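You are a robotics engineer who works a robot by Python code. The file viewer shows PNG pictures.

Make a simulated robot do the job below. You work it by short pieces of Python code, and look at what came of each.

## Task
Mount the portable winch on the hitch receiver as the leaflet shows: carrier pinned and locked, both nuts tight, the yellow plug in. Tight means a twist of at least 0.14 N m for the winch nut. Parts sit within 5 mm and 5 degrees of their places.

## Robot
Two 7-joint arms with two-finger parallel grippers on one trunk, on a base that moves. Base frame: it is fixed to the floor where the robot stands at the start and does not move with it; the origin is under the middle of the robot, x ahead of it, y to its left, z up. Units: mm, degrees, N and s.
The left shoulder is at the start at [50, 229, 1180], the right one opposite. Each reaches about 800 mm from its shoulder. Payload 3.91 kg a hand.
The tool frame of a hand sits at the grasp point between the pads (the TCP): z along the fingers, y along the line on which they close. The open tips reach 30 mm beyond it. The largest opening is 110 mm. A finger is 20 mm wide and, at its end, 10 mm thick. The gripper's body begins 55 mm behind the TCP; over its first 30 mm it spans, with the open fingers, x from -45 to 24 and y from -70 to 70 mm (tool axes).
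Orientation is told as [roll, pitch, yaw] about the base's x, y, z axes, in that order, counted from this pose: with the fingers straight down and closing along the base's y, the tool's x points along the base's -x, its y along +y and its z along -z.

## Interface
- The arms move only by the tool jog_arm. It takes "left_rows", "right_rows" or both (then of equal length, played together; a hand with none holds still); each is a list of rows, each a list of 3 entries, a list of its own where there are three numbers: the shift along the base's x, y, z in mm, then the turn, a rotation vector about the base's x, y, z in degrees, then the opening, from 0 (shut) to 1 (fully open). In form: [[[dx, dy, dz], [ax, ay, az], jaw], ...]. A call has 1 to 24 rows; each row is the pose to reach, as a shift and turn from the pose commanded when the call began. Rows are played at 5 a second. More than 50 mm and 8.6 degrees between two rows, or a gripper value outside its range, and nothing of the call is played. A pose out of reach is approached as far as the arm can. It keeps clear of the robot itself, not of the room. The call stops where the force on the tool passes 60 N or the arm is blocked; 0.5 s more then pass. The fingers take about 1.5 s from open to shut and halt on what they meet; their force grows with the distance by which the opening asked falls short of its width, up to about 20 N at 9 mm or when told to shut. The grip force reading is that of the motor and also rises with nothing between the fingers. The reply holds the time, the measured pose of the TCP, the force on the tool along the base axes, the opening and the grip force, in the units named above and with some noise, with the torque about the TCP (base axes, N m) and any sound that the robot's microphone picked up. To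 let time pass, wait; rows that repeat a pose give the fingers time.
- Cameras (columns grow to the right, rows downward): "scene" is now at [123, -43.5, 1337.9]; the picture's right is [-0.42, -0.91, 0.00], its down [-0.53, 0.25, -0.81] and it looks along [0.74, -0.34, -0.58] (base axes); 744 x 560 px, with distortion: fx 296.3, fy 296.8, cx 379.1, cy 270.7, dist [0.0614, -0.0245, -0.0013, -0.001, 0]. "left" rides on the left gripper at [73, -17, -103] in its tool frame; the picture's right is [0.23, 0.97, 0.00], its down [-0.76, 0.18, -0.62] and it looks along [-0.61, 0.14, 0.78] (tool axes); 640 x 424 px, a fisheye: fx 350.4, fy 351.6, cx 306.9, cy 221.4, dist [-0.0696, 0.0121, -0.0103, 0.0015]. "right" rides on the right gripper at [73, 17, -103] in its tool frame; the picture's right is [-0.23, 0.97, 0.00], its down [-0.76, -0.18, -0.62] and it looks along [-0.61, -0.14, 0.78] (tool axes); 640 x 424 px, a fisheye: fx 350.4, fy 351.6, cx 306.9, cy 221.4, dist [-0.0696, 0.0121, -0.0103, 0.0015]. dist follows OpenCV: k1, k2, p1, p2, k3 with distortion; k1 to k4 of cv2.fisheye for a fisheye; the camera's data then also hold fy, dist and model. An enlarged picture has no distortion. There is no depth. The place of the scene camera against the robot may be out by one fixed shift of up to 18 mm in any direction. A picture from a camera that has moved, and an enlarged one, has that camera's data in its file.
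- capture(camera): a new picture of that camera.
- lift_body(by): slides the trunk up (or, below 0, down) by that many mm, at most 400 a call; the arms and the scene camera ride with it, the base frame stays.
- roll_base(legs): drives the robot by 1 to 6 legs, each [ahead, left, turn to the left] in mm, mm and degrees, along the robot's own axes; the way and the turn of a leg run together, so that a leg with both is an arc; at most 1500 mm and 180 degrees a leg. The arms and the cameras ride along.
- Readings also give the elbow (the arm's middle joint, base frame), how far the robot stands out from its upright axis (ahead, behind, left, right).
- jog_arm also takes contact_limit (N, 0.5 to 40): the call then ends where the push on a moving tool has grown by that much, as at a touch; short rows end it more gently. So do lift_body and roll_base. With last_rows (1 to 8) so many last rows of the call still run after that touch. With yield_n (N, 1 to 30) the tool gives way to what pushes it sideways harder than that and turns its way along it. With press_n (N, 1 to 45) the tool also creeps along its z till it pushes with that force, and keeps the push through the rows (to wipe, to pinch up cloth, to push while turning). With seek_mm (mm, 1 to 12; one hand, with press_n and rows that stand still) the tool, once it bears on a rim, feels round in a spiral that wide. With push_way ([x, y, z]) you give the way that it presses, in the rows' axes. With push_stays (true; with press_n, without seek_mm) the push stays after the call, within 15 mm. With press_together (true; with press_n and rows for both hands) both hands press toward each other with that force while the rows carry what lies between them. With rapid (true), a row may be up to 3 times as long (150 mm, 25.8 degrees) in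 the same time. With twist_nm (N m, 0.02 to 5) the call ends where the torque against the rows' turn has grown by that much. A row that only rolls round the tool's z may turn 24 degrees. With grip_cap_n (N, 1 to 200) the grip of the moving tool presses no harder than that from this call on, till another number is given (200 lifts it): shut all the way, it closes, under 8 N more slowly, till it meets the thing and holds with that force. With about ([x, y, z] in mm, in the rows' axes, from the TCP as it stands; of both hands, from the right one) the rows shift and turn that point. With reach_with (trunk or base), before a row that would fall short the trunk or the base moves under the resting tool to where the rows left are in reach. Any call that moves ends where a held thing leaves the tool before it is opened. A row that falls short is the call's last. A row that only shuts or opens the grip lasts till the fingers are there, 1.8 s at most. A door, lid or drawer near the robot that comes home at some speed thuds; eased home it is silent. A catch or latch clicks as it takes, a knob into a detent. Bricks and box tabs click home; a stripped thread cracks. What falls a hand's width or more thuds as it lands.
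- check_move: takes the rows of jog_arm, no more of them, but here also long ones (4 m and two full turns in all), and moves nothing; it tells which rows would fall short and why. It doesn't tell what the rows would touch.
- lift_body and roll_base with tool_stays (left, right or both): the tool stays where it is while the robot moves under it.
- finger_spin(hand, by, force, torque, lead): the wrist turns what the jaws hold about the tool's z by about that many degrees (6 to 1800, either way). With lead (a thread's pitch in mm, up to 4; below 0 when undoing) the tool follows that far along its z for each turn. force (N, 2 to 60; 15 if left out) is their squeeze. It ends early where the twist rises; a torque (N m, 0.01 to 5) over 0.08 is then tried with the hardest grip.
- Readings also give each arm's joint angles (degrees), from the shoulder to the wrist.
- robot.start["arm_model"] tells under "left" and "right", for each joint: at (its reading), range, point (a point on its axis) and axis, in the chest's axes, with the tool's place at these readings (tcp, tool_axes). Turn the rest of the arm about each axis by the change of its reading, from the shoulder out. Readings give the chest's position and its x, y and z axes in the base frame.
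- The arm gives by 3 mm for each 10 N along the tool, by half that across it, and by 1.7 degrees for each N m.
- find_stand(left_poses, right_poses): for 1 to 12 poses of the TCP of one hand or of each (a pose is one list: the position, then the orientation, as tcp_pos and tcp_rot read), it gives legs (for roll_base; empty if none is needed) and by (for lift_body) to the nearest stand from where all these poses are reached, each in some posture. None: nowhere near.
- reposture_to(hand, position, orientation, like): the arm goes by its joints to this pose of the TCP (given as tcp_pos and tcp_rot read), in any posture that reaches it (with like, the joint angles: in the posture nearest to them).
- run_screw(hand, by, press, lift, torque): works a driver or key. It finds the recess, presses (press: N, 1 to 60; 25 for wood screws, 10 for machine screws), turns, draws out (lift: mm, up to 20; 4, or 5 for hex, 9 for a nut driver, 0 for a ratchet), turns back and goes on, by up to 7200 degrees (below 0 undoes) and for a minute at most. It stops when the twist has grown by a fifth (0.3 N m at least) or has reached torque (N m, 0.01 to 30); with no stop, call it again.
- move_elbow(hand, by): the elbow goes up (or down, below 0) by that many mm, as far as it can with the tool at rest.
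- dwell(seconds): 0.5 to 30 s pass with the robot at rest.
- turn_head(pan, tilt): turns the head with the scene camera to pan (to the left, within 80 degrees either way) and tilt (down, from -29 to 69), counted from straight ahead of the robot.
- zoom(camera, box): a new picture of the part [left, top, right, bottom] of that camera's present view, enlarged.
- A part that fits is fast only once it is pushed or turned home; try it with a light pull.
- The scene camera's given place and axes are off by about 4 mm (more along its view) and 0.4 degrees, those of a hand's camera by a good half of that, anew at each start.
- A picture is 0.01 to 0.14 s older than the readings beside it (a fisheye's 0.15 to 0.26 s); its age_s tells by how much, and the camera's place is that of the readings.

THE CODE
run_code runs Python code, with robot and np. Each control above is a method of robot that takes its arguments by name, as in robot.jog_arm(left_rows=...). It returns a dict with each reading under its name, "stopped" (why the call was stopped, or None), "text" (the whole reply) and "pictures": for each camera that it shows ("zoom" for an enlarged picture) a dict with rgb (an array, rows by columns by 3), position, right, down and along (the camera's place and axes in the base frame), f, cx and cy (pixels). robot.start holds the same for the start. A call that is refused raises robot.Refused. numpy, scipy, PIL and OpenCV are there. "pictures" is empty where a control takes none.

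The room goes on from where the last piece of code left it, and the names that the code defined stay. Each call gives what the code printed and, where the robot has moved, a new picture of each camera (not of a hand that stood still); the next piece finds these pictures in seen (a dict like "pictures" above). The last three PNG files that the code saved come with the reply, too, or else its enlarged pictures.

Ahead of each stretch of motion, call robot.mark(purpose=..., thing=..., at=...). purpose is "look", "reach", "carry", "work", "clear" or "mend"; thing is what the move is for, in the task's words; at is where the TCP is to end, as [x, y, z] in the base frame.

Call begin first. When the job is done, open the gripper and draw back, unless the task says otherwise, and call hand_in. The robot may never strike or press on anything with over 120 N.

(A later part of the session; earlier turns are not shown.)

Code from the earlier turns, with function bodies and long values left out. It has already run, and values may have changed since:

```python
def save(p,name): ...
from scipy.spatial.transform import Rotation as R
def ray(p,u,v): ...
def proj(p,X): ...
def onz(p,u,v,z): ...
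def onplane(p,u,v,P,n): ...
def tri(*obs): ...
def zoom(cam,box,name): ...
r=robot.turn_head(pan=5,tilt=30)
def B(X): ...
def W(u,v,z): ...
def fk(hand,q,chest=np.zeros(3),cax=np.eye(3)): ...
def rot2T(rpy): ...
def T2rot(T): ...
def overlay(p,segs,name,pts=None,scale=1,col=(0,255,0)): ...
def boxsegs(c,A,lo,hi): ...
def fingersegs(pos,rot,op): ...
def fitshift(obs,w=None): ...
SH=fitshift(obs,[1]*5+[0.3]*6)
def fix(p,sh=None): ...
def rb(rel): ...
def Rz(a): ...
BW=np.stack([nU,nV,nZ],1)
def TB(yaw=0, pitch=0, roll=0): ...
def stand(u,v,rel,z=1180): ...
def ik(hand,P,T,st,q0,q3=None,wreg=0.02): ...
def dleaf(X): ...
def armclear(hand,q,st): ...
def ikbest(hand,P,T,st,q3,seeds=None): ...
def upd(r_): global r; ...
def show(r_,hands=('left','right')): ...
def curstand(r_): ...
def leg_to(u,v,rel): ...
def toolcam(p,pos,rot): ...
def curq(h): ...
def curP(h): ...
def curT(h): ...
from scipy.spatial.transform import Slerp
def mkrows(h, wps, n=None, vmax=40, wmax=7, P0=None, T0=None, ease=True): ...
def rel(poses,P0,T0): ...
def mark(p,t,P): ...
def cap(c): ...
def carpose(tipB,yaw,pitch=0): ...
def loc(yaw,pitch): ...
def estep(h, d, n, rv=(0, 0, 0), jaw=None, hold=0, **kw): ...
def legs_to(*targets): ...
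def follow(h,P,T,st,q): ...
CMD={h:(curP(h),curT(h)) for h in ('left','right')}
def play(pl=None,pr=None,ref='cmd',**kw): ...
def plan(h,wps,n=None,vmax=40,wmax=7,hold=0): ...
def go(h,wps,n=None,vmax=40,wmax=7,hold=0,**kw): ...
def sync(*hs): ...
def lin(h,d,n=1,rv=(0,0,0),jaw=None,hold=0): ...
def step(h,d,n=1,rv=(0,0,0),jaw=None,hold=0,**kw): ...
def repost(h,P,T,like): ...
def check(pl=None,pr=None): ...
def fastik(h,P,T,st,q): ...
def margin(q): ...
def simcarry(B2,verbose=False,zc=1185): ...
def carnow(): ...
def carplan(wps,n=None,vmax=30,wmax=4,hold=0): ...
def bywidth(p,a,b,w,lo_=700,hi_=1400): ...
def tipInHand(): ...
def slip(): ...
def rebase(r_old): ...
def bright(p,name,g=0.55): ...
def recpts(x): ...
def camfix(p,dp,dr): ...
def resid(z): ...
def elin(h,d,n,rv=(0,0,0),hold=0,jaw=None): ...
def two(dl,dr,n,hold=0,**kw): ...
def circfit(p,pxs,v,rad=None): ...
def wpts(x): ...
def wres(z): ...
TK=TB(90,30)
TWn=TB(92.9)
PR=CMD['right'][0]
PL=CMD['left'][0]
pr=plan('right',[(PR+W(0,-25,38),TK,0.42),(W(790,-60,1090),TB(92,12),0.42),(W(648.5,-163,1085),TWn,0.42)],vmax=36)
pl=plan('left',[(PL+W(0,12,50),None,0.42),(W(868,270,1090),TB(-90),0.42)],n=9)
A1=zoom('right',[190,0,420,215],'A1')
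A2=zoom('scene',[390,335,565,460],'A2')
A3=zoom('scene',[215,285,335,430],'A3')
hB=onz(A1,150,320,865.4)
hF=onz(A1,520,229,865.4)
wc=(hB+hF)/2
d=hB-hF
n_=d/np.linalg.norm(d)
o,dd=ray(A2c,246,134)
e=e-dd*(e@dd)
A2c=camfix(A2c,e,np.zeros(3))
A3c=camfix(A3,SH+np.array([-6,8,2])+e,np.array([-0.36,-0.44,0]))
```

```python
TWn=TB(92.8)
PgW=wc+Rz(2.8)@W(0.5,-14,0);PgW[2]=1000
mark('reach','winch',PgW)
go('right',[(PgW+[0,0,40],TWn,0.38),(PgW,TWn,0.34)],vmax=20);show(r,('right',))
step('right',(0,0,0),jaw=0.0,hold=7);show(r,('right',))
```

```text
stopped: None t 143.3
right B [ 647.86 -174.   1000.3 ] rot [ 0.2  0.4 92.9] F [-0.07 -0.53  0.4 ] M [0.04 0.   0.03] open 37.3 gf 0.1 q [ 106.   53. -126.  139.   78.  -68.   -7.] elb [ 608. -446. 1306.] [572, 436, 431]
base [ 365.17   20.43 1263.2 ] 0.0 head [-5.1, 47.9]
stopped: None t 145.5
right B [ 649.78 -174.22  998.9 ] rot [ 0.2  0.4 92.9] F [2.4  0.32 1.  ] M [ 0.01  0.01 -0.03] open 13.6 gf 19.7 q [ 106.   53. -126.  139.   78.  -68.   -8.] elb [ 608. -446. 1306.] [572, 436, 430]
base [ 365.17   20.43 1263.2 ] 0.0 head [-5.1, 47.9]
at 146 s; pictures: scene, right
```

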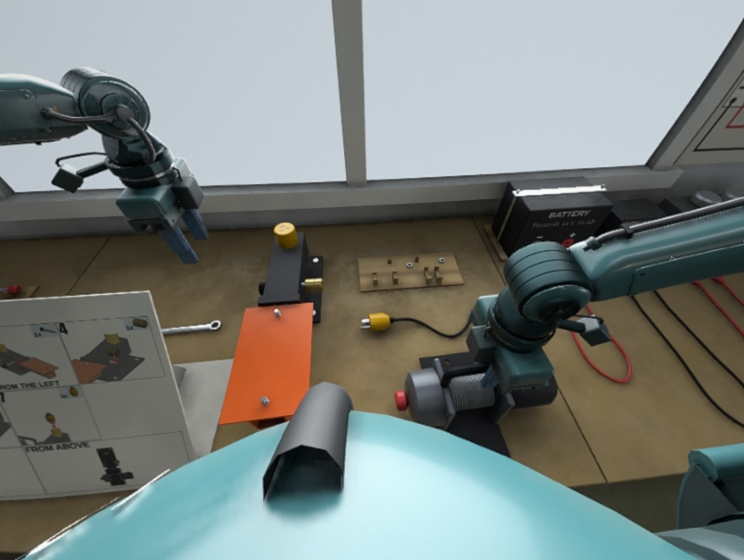

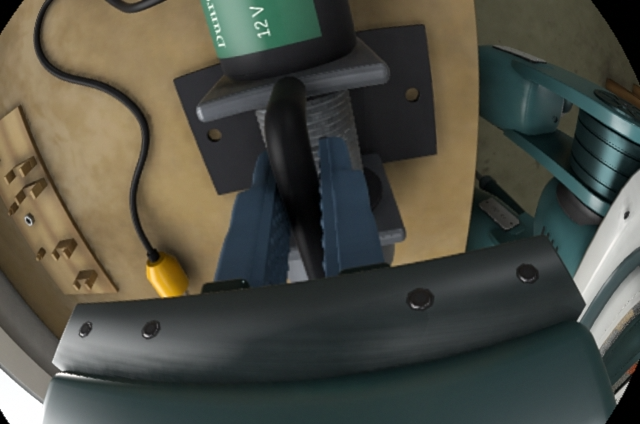

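```python
WB=[165,10,450,210]
B0=zoom('right',WB,'B0');r24=r;S24=dict(seen)
mark('carry','winch',W(717,137,1104))
play(pr=elin('right',(1.5,0,24),6,hold=4));show(r,('right',));print(B(r['right_mean force']))
B1=zoom('right',WB,'B1')
```

```text
stopped: None t 147.6
right B [ 649.37 -174.63 1019.  ] rot [ 0.5  0.6 92.8] F [ -2.57  -0.47 -16.9 ] M [-0.01  0.05  0.  ] open 13.6 gf 20.1 q [ 108.   54. -124.  140.   83.  -70.   -9.] elb [ 601. -451. 1316.] [574, 441, 434]
base [ 365.17   20.43 1263.9 ] 0.0 head [-5.1, 47.9]
[ -3.17  -0.29 -17.66]
at 148 s; pictures: scene, right, B0.png, B1.png
```

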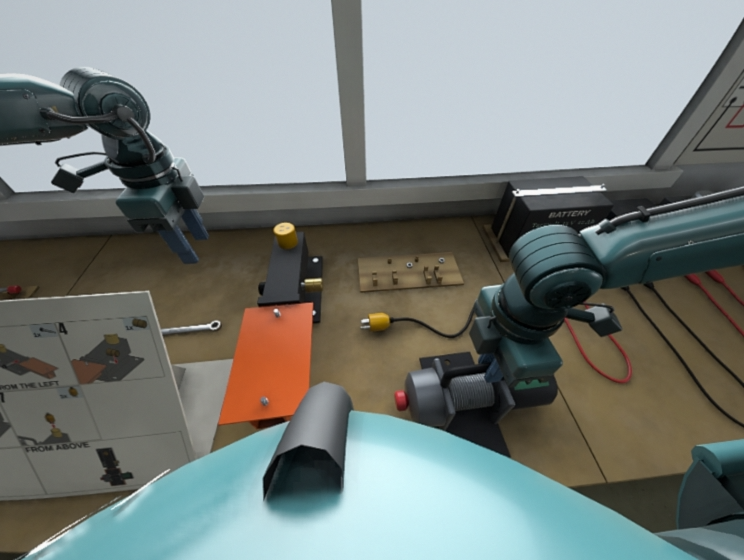

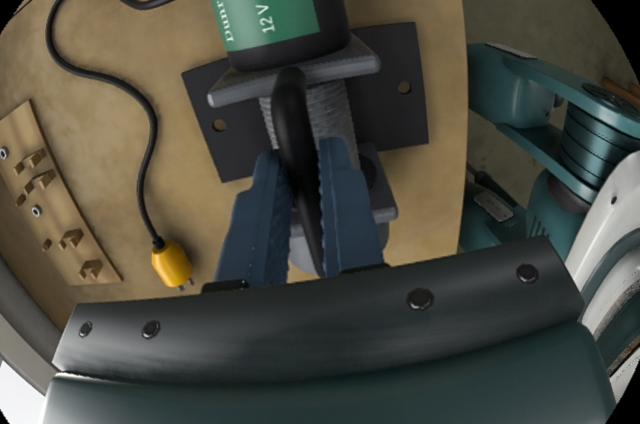

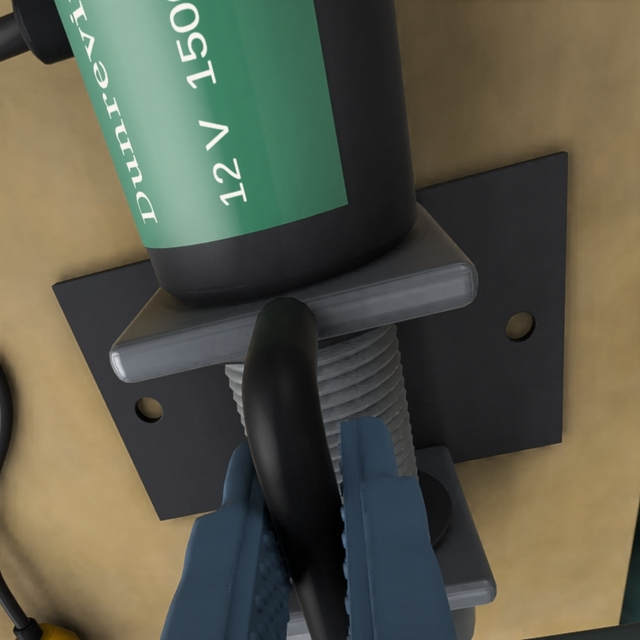

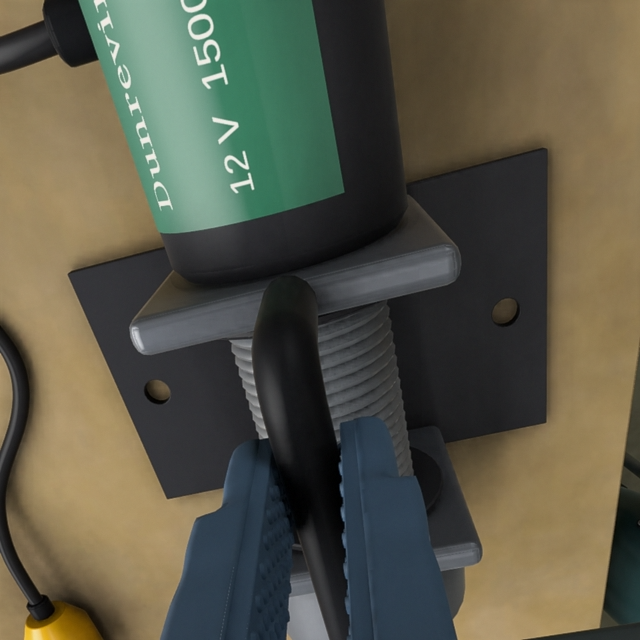

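```python
def TH(yaw,down=15): return BW@Rz(yaw)@R.from_euler('y',-(90-down),degrees=True).as_matrix()@BW.T@TB(90)
print((BW.T@TH(2.8)).round(2).T)
Ph0=wc+Rz(2.8)@W(1.5,-14,0);Ph0[2]=1000
def slerpT(A,B_,k): return Slerp([0,1],R.from_matrix([A,B_]))(k).as_matrix()
def simhook(st_,verbose=True):
    s_=stand(*st_);q=curq('right');w=1e9
    P1=W(648+st_[0]-365,-174+st_[1]-20,1075);pre=Ph0-TH(2.8)[:,2]*70
    seq=[(P1*(1-k)+pre*k,slerpT(TWn,TH(2.8),k)) for k in np.linspace(0,1,6)]+[(Ph0,TH(2.8)),(Ph0+[0,0,135],TH(2.8)),(W(690,0,1135),TH(1.5)),(W(717,137,1135),TH(0.3)),(W(717,137,1104),TH(0.3)),(W(650,137,1122),TH(0.3))]
    for P_,T_ in seq:
        q,e=fastik('right',P_,T_,s_,q);pts_=fk('right',q,*s_)[2];w=min(w,margin(q))
        if verbose: print(B(P_).round(),q.round(),round(margin(q)),'elb',B(pts_[3]).round(),'wrist/chest',(s_[1]@(pts_[5]-s_[0])).round())
    return w
for st_ in [(275,230,0,1262),(220,230,0,1262),(220,150,0,1262)]: print(st_);simhook(st_)
```

```text
[[ 0.05 -1.   -0.  ]
 [-0.26 -0.01 -0.97]
 [ 0.96  0.05 -0.26]]
(275, 230, 0, 1262)
[ 558.   36. 1075.] [ 117.   57. -118.  142.   95.  -76.  -12.] 2 elb [ 494. -249. 1338.] wrist/chest [ 283. -194.    3.]
[ 563.   -7. 1064.] [ 118.   73. -125.  151.   73.  -76.  -13.] -7 elb [ 424. -291. 1303.] wrist/chest [ 239. -239.  -15.]
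[ 568.  -50. 1052.] [ 116.   96. -132.  156.   47.  -72.  -26.] -12 elb [ 315. -309. 1242.] wrist/chest [ 198. -284.  -45.]
[ 572.  -93. 1041.] [ 109.  120. -135.  154.   28.  -53.  -42.] -10 elb [ 196. -275. 1202.] wrist/chest [ 163. -329.  -87.]
[ 577. -135. 1029.] [ 108.  135. -140.  146.   16.  -26.  -49.] -2 elb [ 131. -229. 1185.] wrist/chest [ 138. -373. -138.]
[ 582. -178. 1018.] [ 114.  143. -145.  133.   10.   -2.  -52.] -13 elb [ 110. -193. 1150.] wrist/chest [ 124. -417. -195.]
[ 650. -175. 1000.] [ 132.  137. -156.  125.    9.  -10.  -52.] -9 elb [ 172. -215. 1100.] wrist/chest [ 191. -414. -213.]
[ 650. -175. 1135.] [ 113.  126. -124.  140.   27.  -22.  -45.] 4 elb [ 175. -260. 1185.] wrist/chest [ 191. -414.  -78.]
[ 690.   -0. 1135.] [ 187.  124. -205.  150.   -6.  -71.  -29.] -58 elb [ 366. -252. 1086.] wrist/chest [ 231. -235.  -78.]
[ 717.  137. 1135.] [ 207.  159. -231.  137.  -25.  -90.  -40.] -84 elb [ 471.  -98. 1006.] wrist/chest [258. -94. -78.]
[ 717.  137. 1104.] [ 203.  156. -233.  135.  -28.  -85.  -36.] -86 elb [ 451. -110. 1001.] wrist/chest [ 258.  -94. -109.]
[ 650.  137. 1122.] [ 200.  158. -240.  146.  -37.  -96.  -40.] -93 elb [ 433. -101.  989.] wrist/chest [191. -94. -91.]
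(220, 230, 0, 1262)
[ 503.   36. 1075.] [ 117.   57. -118.  142.   95.  -76.  -12.] 2 elb [ 439. -249. 1338.] wrist/chest [ 283. -194.    3.]
[ 519.   -7. 1064.] [ 118.   72. -124.  149.   73.  -75.  -14.] -5 elb [ 374. -288. 1305.] wrist/chest [ 250. -239.  -15.]
[ 535.  -50. 1052.] [ 116.   91. -130.  152.   49.  -70.  -24.] -8 elb [ 285. -309. 1255.] wrist/chest [ 220. -284.  -45.]
[ 550.  -93. 1041.] [ 111.  109. -136.  150.   28.  -53.  -34.] -6 elb [ 193. -297. 1217.] wrist/chest [ 196. -329.  -87.]
[ 566. -135. 1029.] [ 113.  122. -143.  141.   10.  -31.  -35.] 3 elb [ 136. -269. 1186.] wrist/chest [ 182. -373. -138.]
[ 582. -178. 1018.] [ 125.  134. -151.  129.   -3.  -10.  -35.] -5 elb [ 107. -227. 1128.] wrist/chest [ 179. -417. -195.]
[ 650. -175. 1000.] [ 144.  129. -166.  119.   -4.  -14.  -34.] -19 elb [ 176. -245. 1097.] wrist/chest [ 246. -414. -213.]
[ 650. -175. 1135.] [ 122.  113. -132.  133.   18.  -26.  -33.] 11 elb [ 185. -290. 1192.] wrist/chest [ 246. -414.  -78.]
[ 690.   -0. 1135.] [ 125.   53. -150.  139.   -4.  -71.   33.] -3 elb [ 440. -240. 1359.] wrist/chest [ 287. -235.  -78.]
[ 717.  137. 1135.] [ 112.   23. -129.  127.   15.  -87.   36.] 17 elb [ 544. -107. 1360.] wrist/chest [313. -94. -78.]
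[ 717.  137. 1104.] [ 108.   22. -132.  125.   11.  -88.   39.] 15 elb [ 554.  -99. 1339.] wrist/chest [ 313.  -94. -109.]
[ 650.  137. 1122.] [ 109.   20. -129.  138.   14. -101.   41.] 6 elb [ 554.  -93. 1345.] wrist/chest [246. -94. -91.]
(220, 150, 0, 1262)
[ 503.  -44. 1075.] [ 117.   57. -118.  142.   95.  -76.  -12.] 2 elb [ 439. -329. 1338.] wrist/chest [ 283. -194.    3.]
[ 519.  -71. 1064.] [ 117.   67. -123.  149.   73.  -74.   -9.] -5 elb [ 398. -357. 1315.] wrist/chest [ 250. -223.  -15.]
[ 535.  -98. 1052.] [ 113.   79. -130.  154.   47.  -71.  -10.] -10 elb [ 344. -380. 1280.] wrist/chest [ 220. -252.  -45.]
[ 550. -125. 1041.] [ 107.   91. -137.  154.   17.  -62.  -10.] -10 elb [ 281. -389. 1250.] wrist/chest [ 196. -281.  -87.]
[ 566. -151. 1029.] [ 102.   98. -146.  148.  -17.  -51.    2.] -4 elb [ 243. -388. 1239.] wrist/chest [ 182. -309. -138.]
[ 582. -178. 1018.] [ 106.   95. -161.  138.  -52.  -52.   29.] -14 elb [ 254. -388. 1238.] wrist/chest [ 179. -337. -195.]
[ 650. -175. 1000.] [ 105.   70. -161.  127.  -43.  -64.   44.] -14 elb [ 385. -367. 1273.] wrist/chest [ 246. -334. -213.]
[ 650. -175. 1135.] [ 132.  101. -149.  142.   -2.  -44.   -9.] -2 elb [ 246. -385. 1217.] wrist/chest [ 246. -334.  -78.]
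[ 690.   -0. 1135.] [ 115.   36. -135.  137.    6.  -85.   34.] 7 elb [ 511. -251. 1357.] wrist/chest [ 287. -155.  -78.]
[ 717.  137. 1135.] [ 107.   11. -121.  118.   22.  -92.   33.] 23 elb [ 568. -119. 1340.] wrist/chest [313. -14. -78.]
[ 717.  137. 1104.] [ 103.    9. -124.  116.   18.  -92.   36.] 23 elb [ 573. -111. 1320.] wrist/chest [ 313.  -14. -109.]
[ 650.  137. 1122.] [ 104.    7. -120.  128.   22. -105.   38.] 10 elb [ 573.  -98. 1326.] wrist/chest [246. -14. -91.]
at 148 s; pictures: none, as the robot has not moved
```

```python
def simhook2(st_,verbose=True):
    s_=stand(*st_);q=curq('right');w=1e9
    P1=W(648+st_[0]-365,-174+st_[1]-20,1075);pre=Ph0-TH(2.8)[:,2]*70
    seq=[(P1*(1-k)+pre*k,slerpT(TWn,TH(2.8),k)) for k in np.linspace(0,1,6)]+[(Ph0,TH(2.8)),(Ph0+[0,0,140],TH(2.8))]
    for P_,T_ in seq:
        q,e=fastik('right',P_,T_,s_,q);pts_=fk('right',q,*s_)[2];w=min(w,margin(q))
        if verbose: print(B(P_).round(),q.round(),round(margin(q)),'elb',B(pts_[3]).round(),'wrist/chest',(s_[1]@(pts_[5]-s_[0])).round())
    return w
for st_ in [(130,0,0,1262),(80,0,0,1262),(100,-60,0,1262)]: print(st_);simhook2(st_)
```

```text
(130, 0, 0, 1262)
[ 413. -194. 1075.] [ 117.   57. -118.  142.   95.  -76.  -12.] 2 elb [ 349. -479. 1338.] wrist/chest [ 283. -194.    3.]
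[ 447. -191. 1064.] [ 115.   56. -121.  145.   75.  -72.   -3.] -1 elb [ 352. -478. 1332.] wrist/chest [ 268. -193.  -15.]
[ 481. -188. 1052.] [ 111.   55. -125.  147.   50.  -72.    7.] -3 elb [ 362. -474. 1318.] wrist/chest [ 256. -192.  -45.]
[ 514. -185. 1041.] [ 103.   53. -128.  145.   24.  -75.   16.] -1 elb [ 377. -467. 1294.] wrist/chest [ 250. -191.  -87.]
[ 548. -181. 1029.] [  94.   50. -131.  139.   -1.  -80.   24.] 5 elb [ 392. -456. 1263.] wrist/chest [ 254. -189. -137.]
[ 582. -178. 1018.] [  86.   45. -133.  130.  -21.  -85.   31.] 14 elb [ 407. -439. 1232.] wrist/chest [ 269. -187. -195.]
[ 650. -175. 1000.] [  86.   41. -130.  115.  -17.  -74.   34.] 17 elb [ 424. -419. 1232.] wrist/chest [ 336. -184. -213.]
[ 650. -175. 1140.] [ 106.   48. -124.  129.    3.  -71.   20.] 15 elb [ 394. -449. 1312.] wrist/chest [ 336. -184.  -73.]
(80, 0, 0, 1262)
[ 363. -194. 1075.] [ 117.   57. -118.  142.   95.  -76.  -12.] 2 elb [ 299. -479. 1338.] wrist/chest [ 283. -194.    3.]
[ 407. -191. 1064.] [ 115.   56. -121.  143.   75.  -72.   -5.] 1 elb [ 304. -477. 1333.] wrist/chest [ 278. -193.  -15.]
[ 451. -188. 1052.] [ 110.   55. -124.  143.   52.  -70.    4.] 1 elb [ 315. -472. 1319.] wrist/chest [ 276. -192.  -45.]
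[ 494. -185. 1041.] [ 103.   52. -126.  139.   27.  -71.   13.] 5 elb [ 330. -465. 1296.] wrist/chest [ 280. -191.  -87.]
[ 538. -181. 1029.] [  94.   49. -128.  132.    3.  -73.   22.] 12 elb [ 345. -453. 1266.] wrist/chest [ 294. -189. -138.]
[ 582. -178. 1018.] [  86.   44. -128.  121.  -17.  -76.   30.] 19 elb [ 361. -434. 1234.] wrist/chest [ 319. -187. -195.]
[ 650. -175. 1000.] [  85.   39. -126.  106.  -15.  -66.   33.] 21 elb [ 381. -409. 1229.] wrist/chest [ 386. -184. -213.]
[ 650. -175. 1140.] [ 104.   45. -122.  118.    5.  -64.   19.] 25 elb [ 356. -437. 1309.] wrist/chest [ 386. -184.  -73.]
(100, -60, 0, 1262)
[ 383. -254. 1075.] [ 117.   57. -118.  142.   95.  -76.  -12.] 2 elb [ 319. -539. 1338.] wrist/chest [ 283. -194.    3.]
[ 423. -239. 1064.] [ 115.   53. -120.  143.   75.  -71.   -1.] 1 elb [ 337. -526. 1338.] wrist/chest [ 274. -181.  -15.]
[ 463. -224. 1052.] [ 110.   48. -123.  143.   52.  -72.   11.] 1 elb [ 361. -508. 1327.] wrist/chest [ 268. -168.  -45.]
[ 502. -209. 1041.] [ 103.   42. -126.  140.   28.  -76.   21.] 4 elb [ 386. -486. 1304.] wrist/chest [ 268. -155.  -87.]
[ 542. -193. 1029.] [  95.   37. -128.  133.    7.  -82.   28.] 11 elb [ 408. -461. 1273.] wrist/chest [ 278. -141. -137.]
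[ 582. -178. 1018.] [  88.   30. -131.  122.  -10.  -88.   34.] 16 elb [ 425. -432. 1240.] wrist/chest [ 299. -127. -195.]
[ 650. -175. 1000.] [  87.   27. -129.  107.   -8.  -76.   36.] 18 elb [ 432. -417. 1236.] wrist/chest [ 366. -124. -213.]
[ 650. -175. 1140.] [ 106.   34. -123.  120.    9.  -74.   24.] 24 elb [ 410. -447. 1324.] wrist/chest [ 366. -124.  -73.]
at 148 s; pictures: none, as the robot has not moved
```

```python
mark('reach','winch',Ph0)
step('right',(0,0,-4),jaw=0.33)
pl=plan('left',[(W(830,340,1200),TB(-80),0.42),(W(750,420,1215),TB(-60),0.42)],vmax=30)
pr=plan('right',[(W(650,-174,1075),TWn,0.33)],n=4)
play(pl,pr);show(r)
lg=legs_to((80,0,0));upd(robot.roll_base(legs=lg,tool_stays='right'));sync();show(r)
pre=Ph0-TH(2.8)[:,2]*70
pr=plan('right',[(W(595,-177,1055),slerpT(TWn,TH(2.8),0.55),0.32),(pre,TH(2.8),0.32)],vmax=25,wmax=7);print(len(pr),check(pr=pr))
```

```text
stopped: None t 151.1
left B [ 750.81  421.52 1214.4 ] rot [  0.4  -0.3 -59.7] F [ 0.49 -0.29 -0.7 ] M [-0.02  0.03 -0.03] open 46.2 gf 0.0 q [ 137.   76. -117.  106.  -75.  104.  150.] elb [ 488.  544. 1323.] [310, 259, 224]
right B [ 649.92 -173.56 1076.1 ] rot [ 0.2  0.4 92.8] F [0.17 0.15 0.6 ] M [0.01 0.01 0.01] open 35.9 gf 0.0 q [ 117.   56. -118.  141.   95.  -76.  -12.] elb [ 585. -456. 1338.] [573, 454, 440]
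base [ 365.19   20.34 1263.2 ] 0.0 head [-5.1, 47.9]
stopped: None t 157.7
left B [ 464.51  399.96 1213.7 ] rot [  0.3  -0.2 -59.8] F [ 0.37 -0.21  1.1 ] M [-0.02 -0.03  0.01] open 46.2 gf 0.1 q [ 136.   76. -118.  106.  -75.  104.  150.] elb [ 202.  528. 1326.] [555, 382, 344]
right B [ 650.08 -173.   1076.2 ] rot [ 0.2  0.4 92.8] F [-0.43 -0.32 -0.3 ] M [ 0.01 -0.02  0.  ] open 35.9 gf 0.0 q [ 102.   25. -112.   69.  106.  -79.  -53.] elb [ 412. -345. 1317.] [702, 453, 439]
base [  79.54   -0.53 1265.9 ] -0.40000000000000036 head [-5.1, 47.9]
14 every row is in reach
at 158 s; pictures: scene, right, left
```

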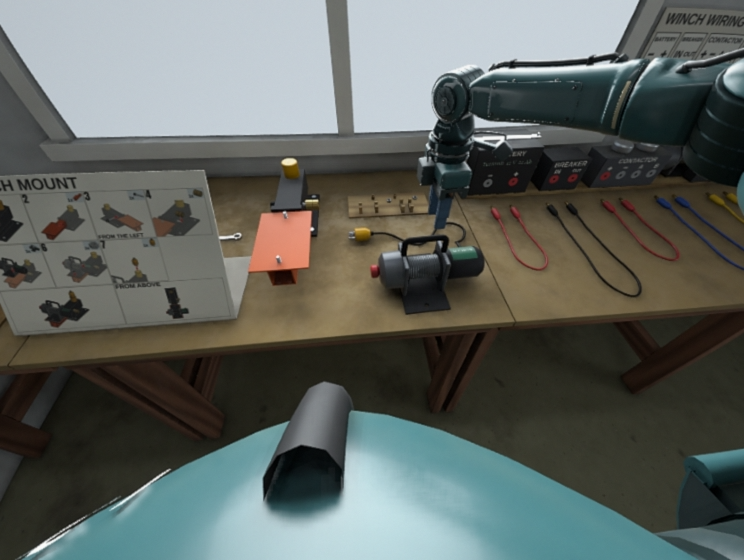

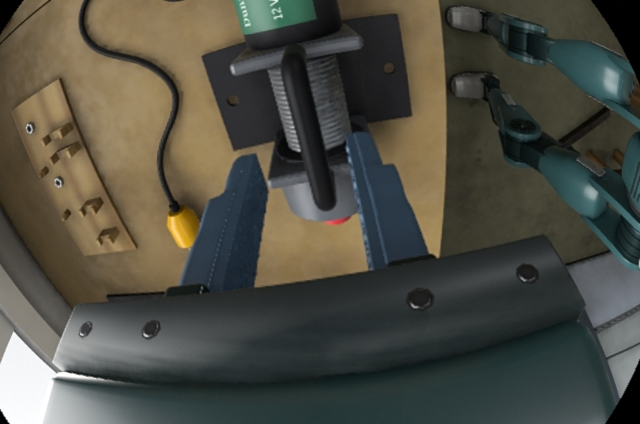

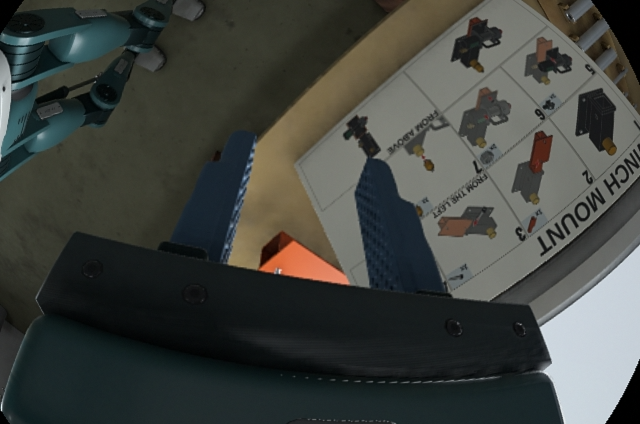

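```python
S25=dict(seen)
C1=zoom('scene',[362,215,495,320],'C1');bright(C1,'C1.png',0.7)
play(pr=pr);show(r,('right',))
C2=zoom('right',[120,0,560,300],'C2');bright(C2,'C2.png',0.7)
```

```text
stopped: None t 161.0
right B [ 582.04 -176.89 1018.1 ] rot [-74.8   0.   92.6] F [-0.22  0.46  0.4 ] M [-0.01  0.01  0.  ] open 35.9 gf 0.0 q [  83.   45. -125.  120.  -18.  -75.   28.] elb [ 354. -438. 1228.] [755, 508, 481]
base [  79.54   -0.53 1266.6 ] -0.40000000000000036 head [-5.1, 47.9]
at 161 s; pictures: scene, right, C1.png, C2.png
```

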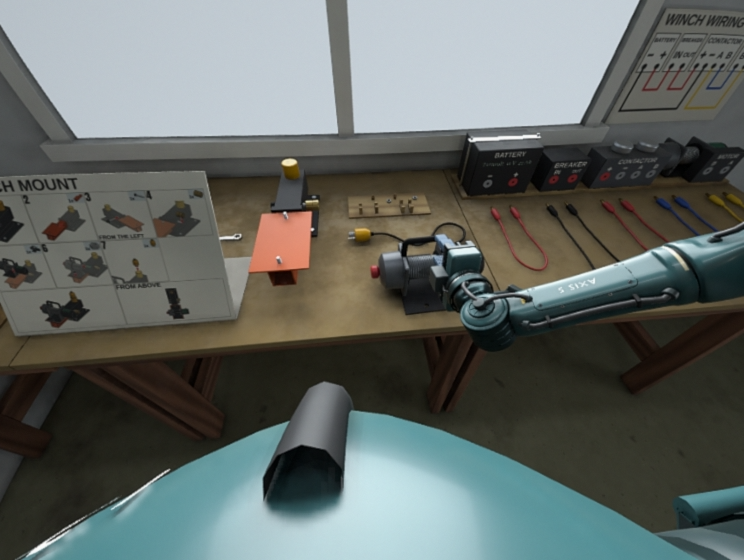

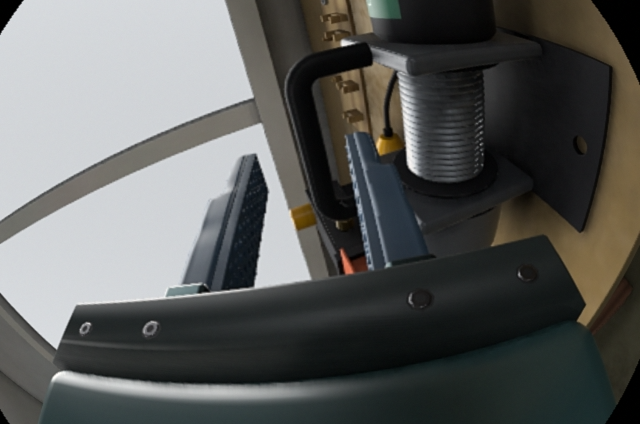

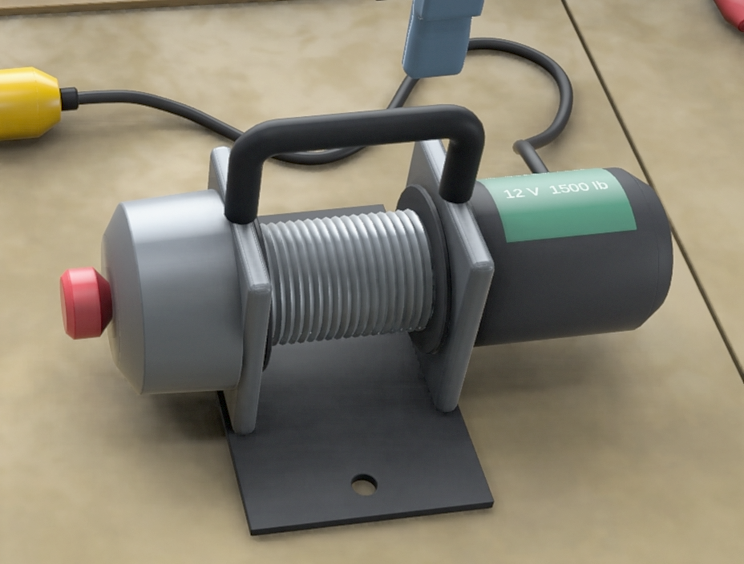

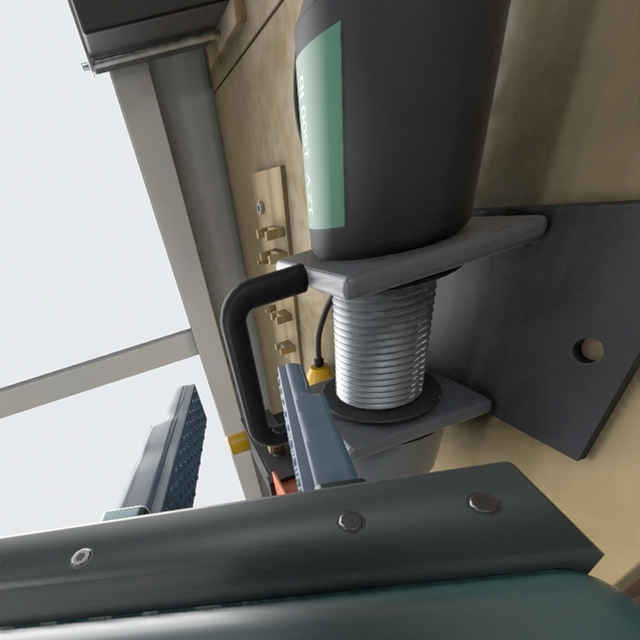

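```python
S26=dict(seen)
pw=wc+Rz(2.8)@W(1.5,0,0)
print([B(onplane(C2,*px,pw,n_)).round(1) for px in ((234,320),(243,365),(254,415))],'hole',B(onz(C2,588,350,865.4)),B(hF))
zb=B(onplane(C2,243,365,pw,n_))[2]
Ph0[2]=zb;print(B(Ph0))
go('right',[(Ph0,TH(2.8),0.31)],vmax=18,contact_limit=8);show(r,('right',))
if not r['stopped']:
    step('right',(0,0,0),jaw=0.0,hold=6);show(r,('right',))
    D0=zoom('right',[280,0,640,260],'D0');bright(D0,'D0.png',0.7);r27=r
```

```text
[array([ 650.7, -195.7,  999.5]), array([ 649.5, -170.2, 1000.5]), array([ 647.8, -135.6, 1001.3])] hole [ 572.09 -163.79  865.4 ] [ 572.72 -164.6   865.4 ]
[ 649.69 -174.89 1000.52]
stopped: None t 164.1
right B [ 649.66 -174.97  999.8 ] rot [-74.8   0.   92.6] F [ 0.05 -0.19  0.8 ] M [ 0.01 -0.02 -0.01] open 35.2 gf 0.1 q [  82.   39. -122.  104.  -16.  -65.   31.] elb [ 373. -409. 1222.] [741, 475, 454]
base [  79.54   -0.53 1267.9 ] -0.40000000000000036 head [-5.1, 47.9]
stopped: None t 166.1
right B [ 648.91 -174.44  996.5 ] rot [-74.7  -0.4  92.6] F [-2.8   1.23 -3.5 ] M [ 0.25  0.04 -0.05] open 13.8 gf 19.8 q [  82.   39. -122.  104.  -16.  -65.   31.] elb [ 372. -415. 1216.] [742, 475, 455]
base [  79.44   -0.56 1267.9 ] -0.40000000000000036 head [-5.1, 47.9]
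at 166 s; pictures: scene, right, D0.png
```

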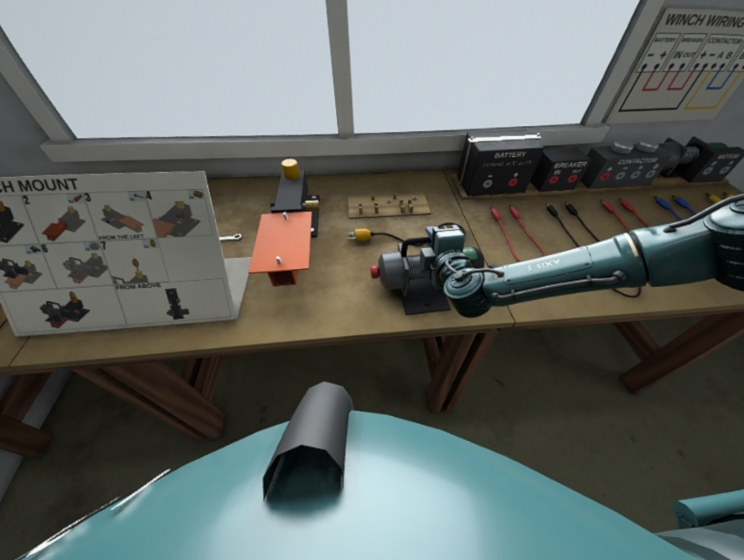

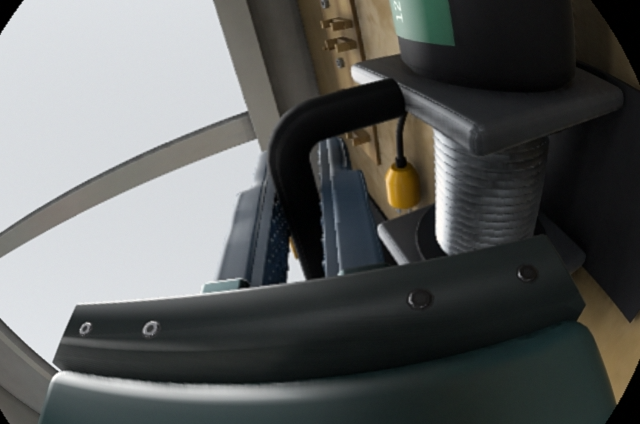

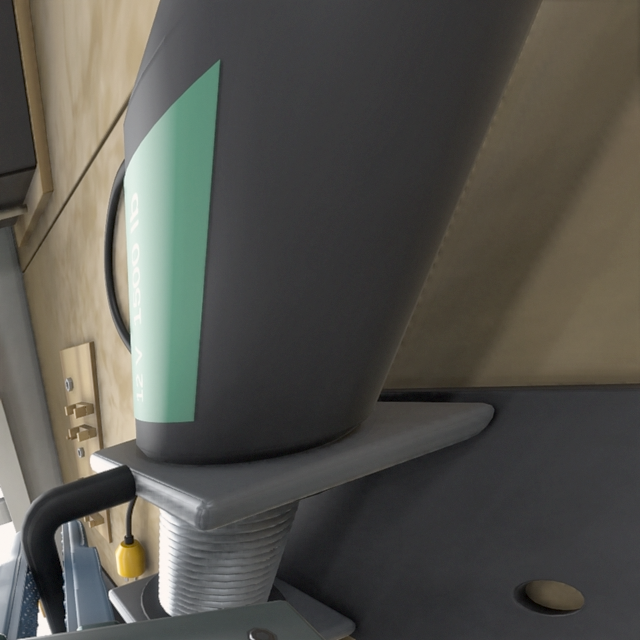

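```python
mark('carry','winch',W(717,137,1100))
play(pr=elin('right',(0,0,26),6,hold=4));show(r,('right',));print(B(r['right_mean force']))
D1=zoom('right',[280,0,640,260],'D1');bright(D1,'D1.png',0.7)
C3=zoom('scene',[362,215,495,320],'C3');bright(C3,'C3.png',0.7)
```

```text
stopped: None t 168.2
right B [ 649.88 -176.98 1013.1 ] rot [-73.9   0.2  92.5] F [ -0.24  -0.27 -36.3 ] M [-0.06 -0.09  0.01] open 13.8 gf 20.2 q [  85.   40. -123.  107.  -13.  -65.   29.] elb [ 373. -416. 1234.] [745, 480, 458]
base [  79.54   -0.53 1268.4 ] -0.40000000000000036 head [-5.1, 47.9]
[  0.25  -0.2  -36.21]
at 168 s; pictures: scene, right, D1.png, C3.png
```

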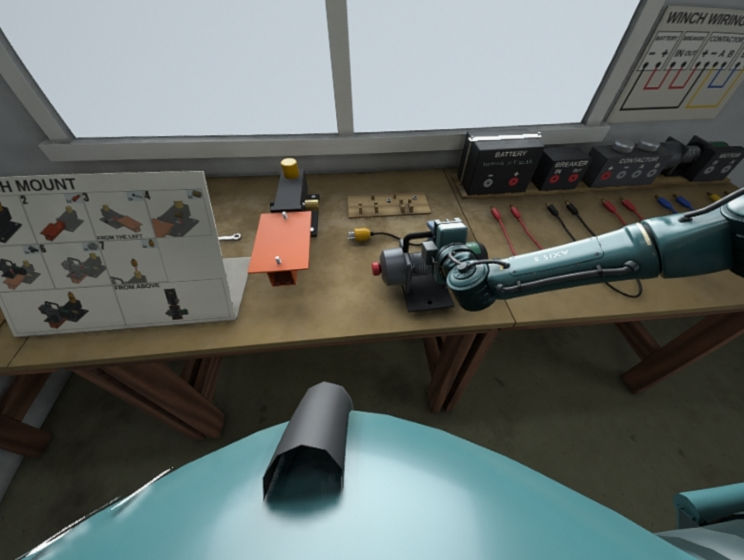

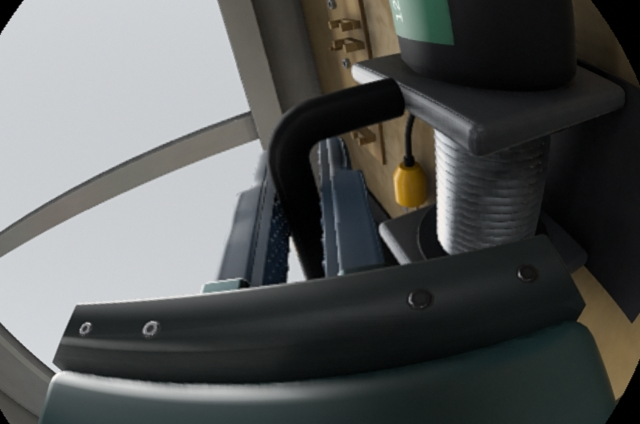

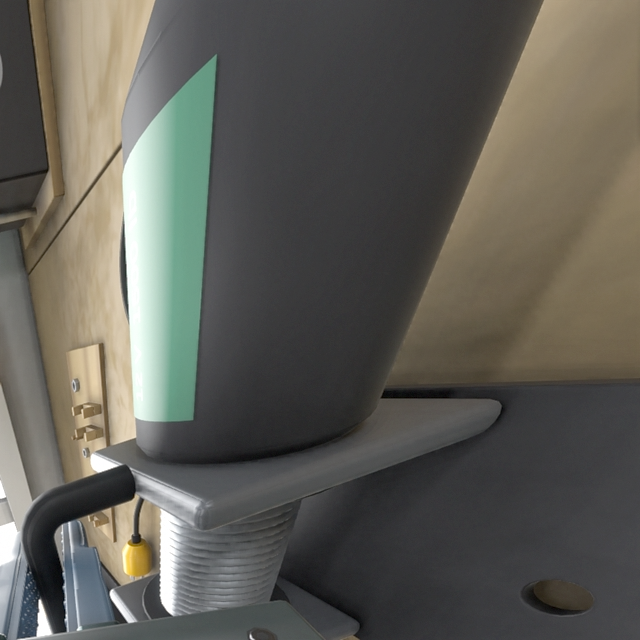

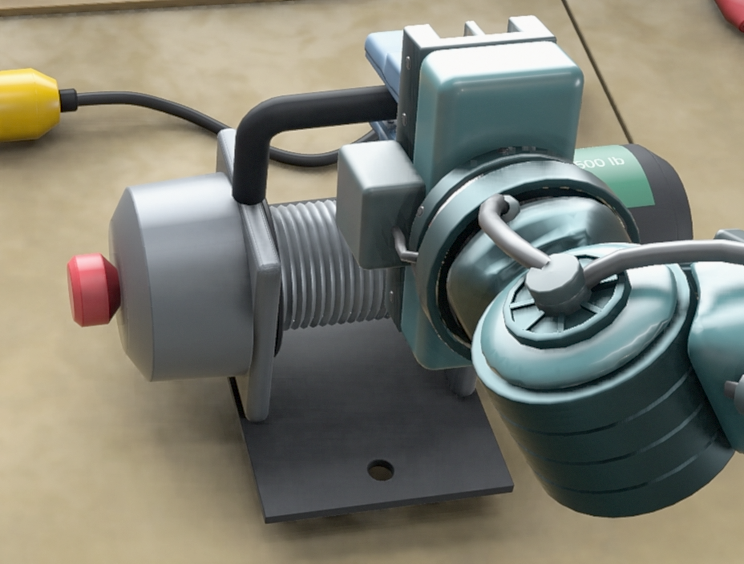

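```python
P0,T0=CMD['right']
go('right',[(P0+[0,0,105],TH(2.8,9),0.0)],vmax=13,hold=3);show(r,('right',));print(B(r['right_mean force']),B(CMD['right'][0]))
D2=zoom('right',[280,0,640,260],'D2');bright(D2,'D2.png',0.7)
```

```text
stopped: None t 171.1
right B [ 650.1  -177.03 1114.2 ] rot [-79.5   0.1  92.8] F [  0.44  -0.5  -37.6 ] M [-0.06 -0.02  0.03] open 13.8 gf 19.9 q [  95.   45. -119.  116.   -8.  -67.   22.] elb [ 358. -437. 1281.] [758, 500, 475]
base [  79.54   -0.53 1268.6 ] -0.40000000000000036 head [-5.1, 47.9]
[  0.05   0.42 -36.63] [ 649.69 -174.89 1131.52]
at 171 s; pictures: scene, right, D2.png
```

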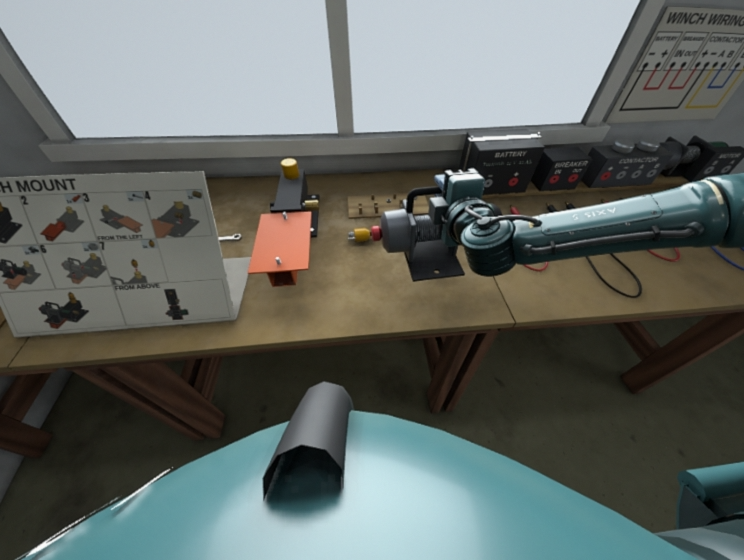

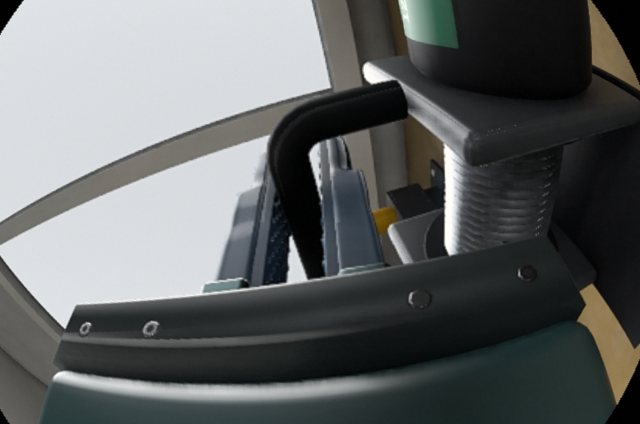

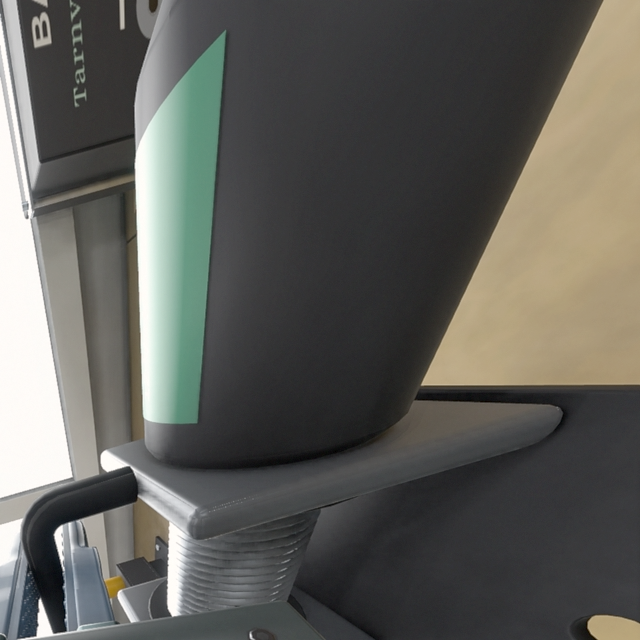

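```python
play(pr=elin('right',(0,0,15),3,hold=1));print(B(curP('right')))
lg=legs_to((153,298,-2.4));print(lg)
ro=r;upd(robot.roll_base(legs=lg));rebase(ro);show(r,('right',));print(B(CMD['right'][0]))
upd(robot.turn_head(pan=-15,tilt=42))
```

```text
[ 651.09 -176.87 1129.1 ]
[[66.17637764476153, 300.1586911097406, -1.9999999999999984]]
stopped: None t 175.6
right B [ 717.32  102.69 1129.4 ] rot [-79.5   0.2  90.8] F [ -0.05  -0.22 -36.4 ] M [-0.01 -0.02  0.04] open 13.8 gf 19.8 q [  96.   46. -118.  117.   -6.  -66.   21.] elb [ 413. -152. 1284.] [524, 242, 203]
base [ 155.27  302.71 1267.9 ] -1.9000000000000021 head [-5.1, 47.9]
[ 720.69  113.39 1146.52]
at 177 s; pictures: scene, right, left
```

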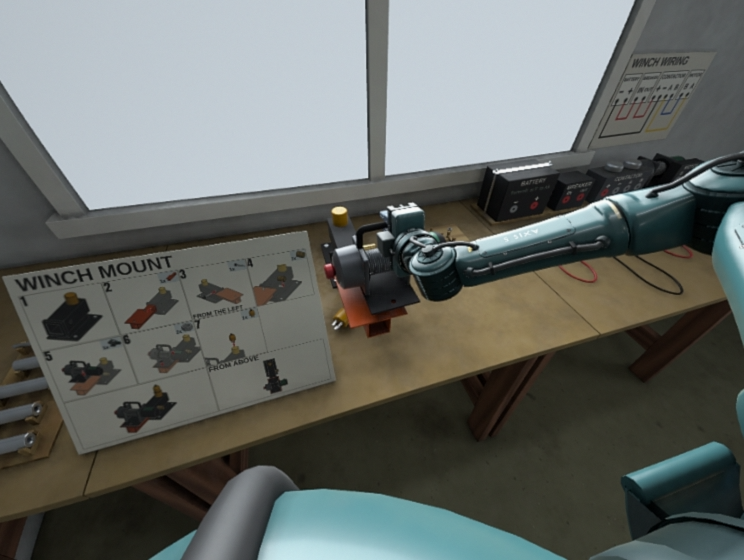

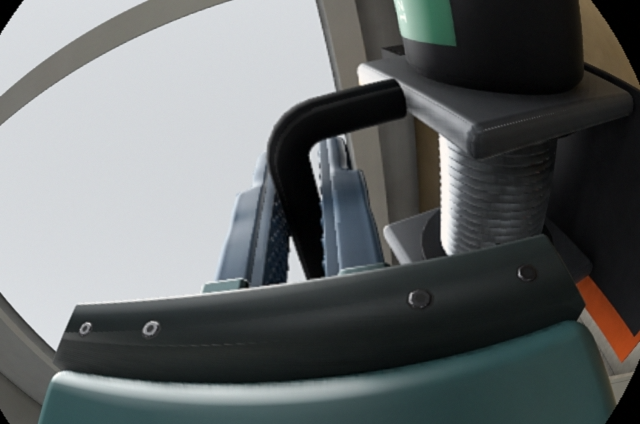

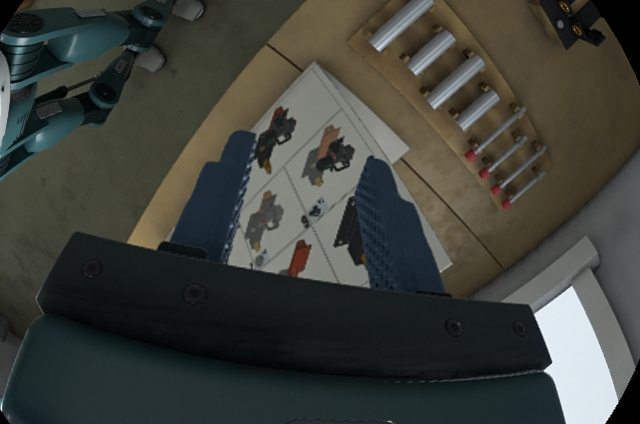

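```python
S28=dict(seen);r28=r
E1=zoom('scene',[315,245,435,350],'E1');bright(E1,'E1.png',0.7)
E2=zoom('scene',[300,195,500,370],'E2')
E3=zoom('right',[430,0,640,380],'E3');bright(E3,'E3.png',0.7)
```

```text
at 177 s; pictures: E1.png, E2.png, E3.png
```

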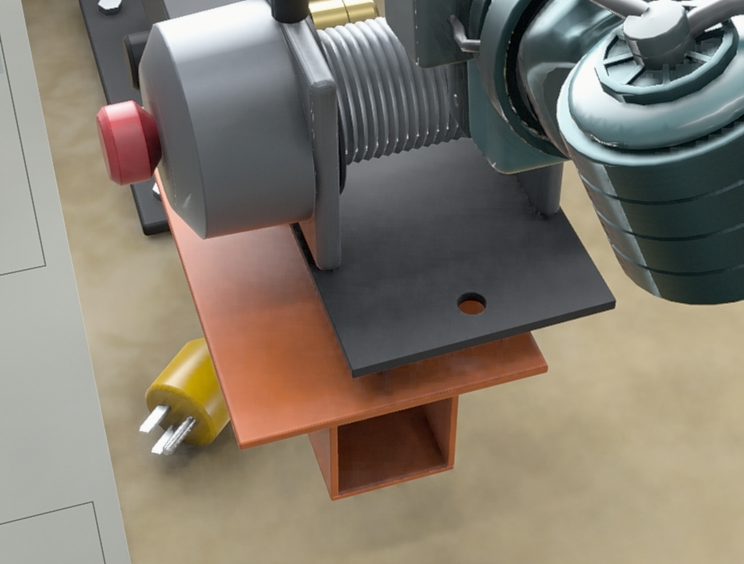

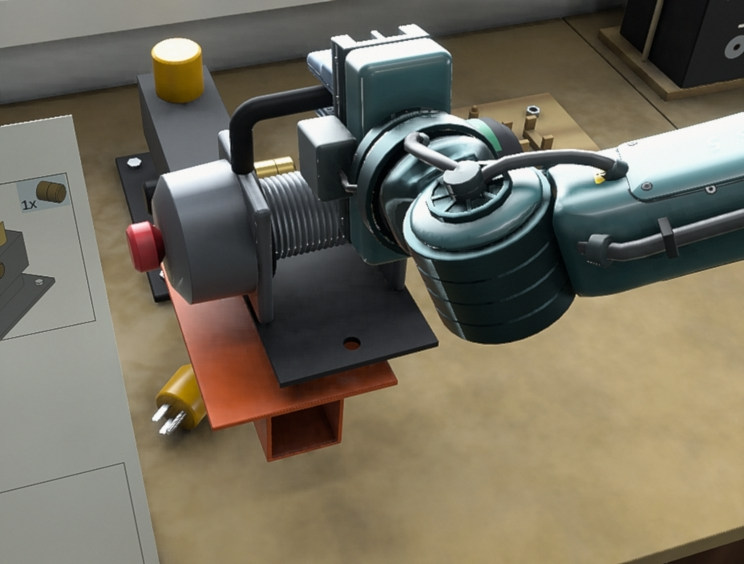

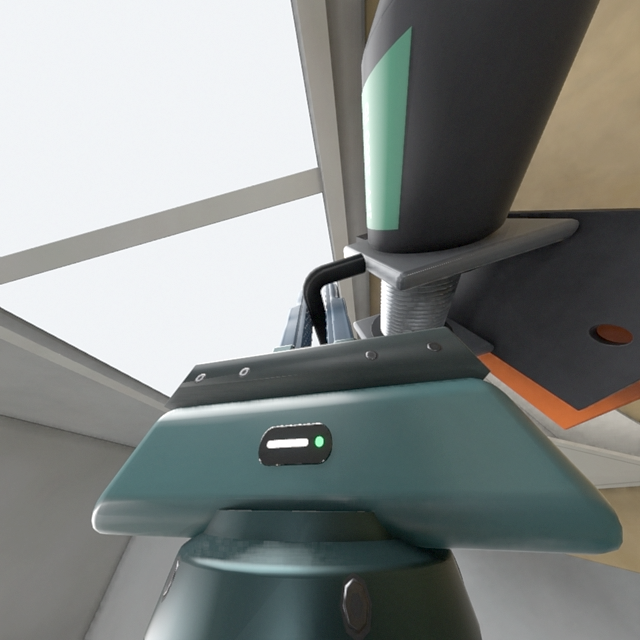

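```python
def holeFromHand(p,px,r_):
    P=np.array(r_['right_tcp_pos']);T=rot2T(r_['right_tcp_rot']);return onplane(p,*px,P-14*T[:,0],T[:,0])-P
e0=holeFromHand(D0,(553,595),r27);print('on bench',B(e0),'true',B(hF-np.array(r27['right_tcp_pos'])))
e1_=holeFromHand(E3,(610,334),r28);print('now',B(e1_),B(curP('right')+e1_))
def calib_scene(p,pairs):
    q=camfix(p,SH+np.array([-6,4,4]),np.array([-0.36,-0.44,0]));es=[]
    for px,X in pairs:
        o,d=ray(q,*px);e=X-o;es.append(e-d*(e@d))
    print('resid',np.array(es)@BW);return camfix(q,np.mean(es,0),np.zeros(3))
E1c=calib_scene(E1,[((240,446),W(623.2,210.5,963)),((548,369),W(624.6,90.5,963))])
for z in (996,998.4,1001): print(z,[B(onz(E1c,*px,z)).round(1) for px in ((471,303),(351,371),(615,303),(296,228))])
print('carrier left edge',[B(onz(E1c,*px,z)).round(1) for px,z in (((240,446),963),((157,172),964.5))],'stud',B(onz(E1c,388,385,963)))
print('plug face',B(onz(E1c,177,415,880)),'prong',B(onz(E1c,157,450,875)),'tail',B(onz(E1c,215,355,880)))
E2c=camfix(E2,E1c['position']-E2['position'],np.array([-0.36,-0.44,0]));print('leaflet top',B(onz(E2c,72,115,1127)),'nut2',B(onz(E2c,533,109,869)))
```

```text
on bench [ -78.72   11.38 -135.  ] true [ -76.18    9.85 -131.1 ]
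now [ -76.84   13.17 -139.25] [638.88 115.65 978.35]
resid [[ 0.53  2.43  0.13]
 [ 0.72  1.86 -0.13]]
996 [array([636.6, 118.5, 996. ]), array([618.4, 169.4, 996. ]), array([621.3,  68.1, 996. ]), array([693. , 170.2, 996. ])]
998.4 [array([634.6, 119.3, 998.4]), array([616.4, 169.9, 998.4]), array([619.3,  69.1, 998.4]), array([690.6, 170.7, 998.4])]
1001 [array([ 632.3,  120.2, 1001. ]), array([ 614.3,  170.4, 1001. ]), array([ 617.2,   70.3, 1001. ]), array([ 688. ,  171.3, 1001. ])]
carrier left edge [array([623.2, 210.2, 963. ]), array([774.3, 212.1, 964.5])] stud [634.75 150.89 963.  ]
plug face [711.22 223.43 880.  ] prong [699.13 234.95 875.  ] tail [739.78 200.49 880.  ]
leaflet top [ 732.08  255.1  1127.  ] nut2 [1002.78 -212.31  869.  ]
at 177 s; pictures: none, as the robot has not moved
```

```python
D3=zoom('right',[280,0,640,260],'D3');bright(D3,'D3.png',0.7)
print(D0['f'],D0['cx'],D0['cy'],D3['f'],E3['f'])
E4=zoom('right',[560,150,640,400],'E4');bright(E4,'E4.png',0.6)
```

```text
274.1 52.1 587.6 274.1 149.2
at 177 s; pictures: D3.png, E4.png
```

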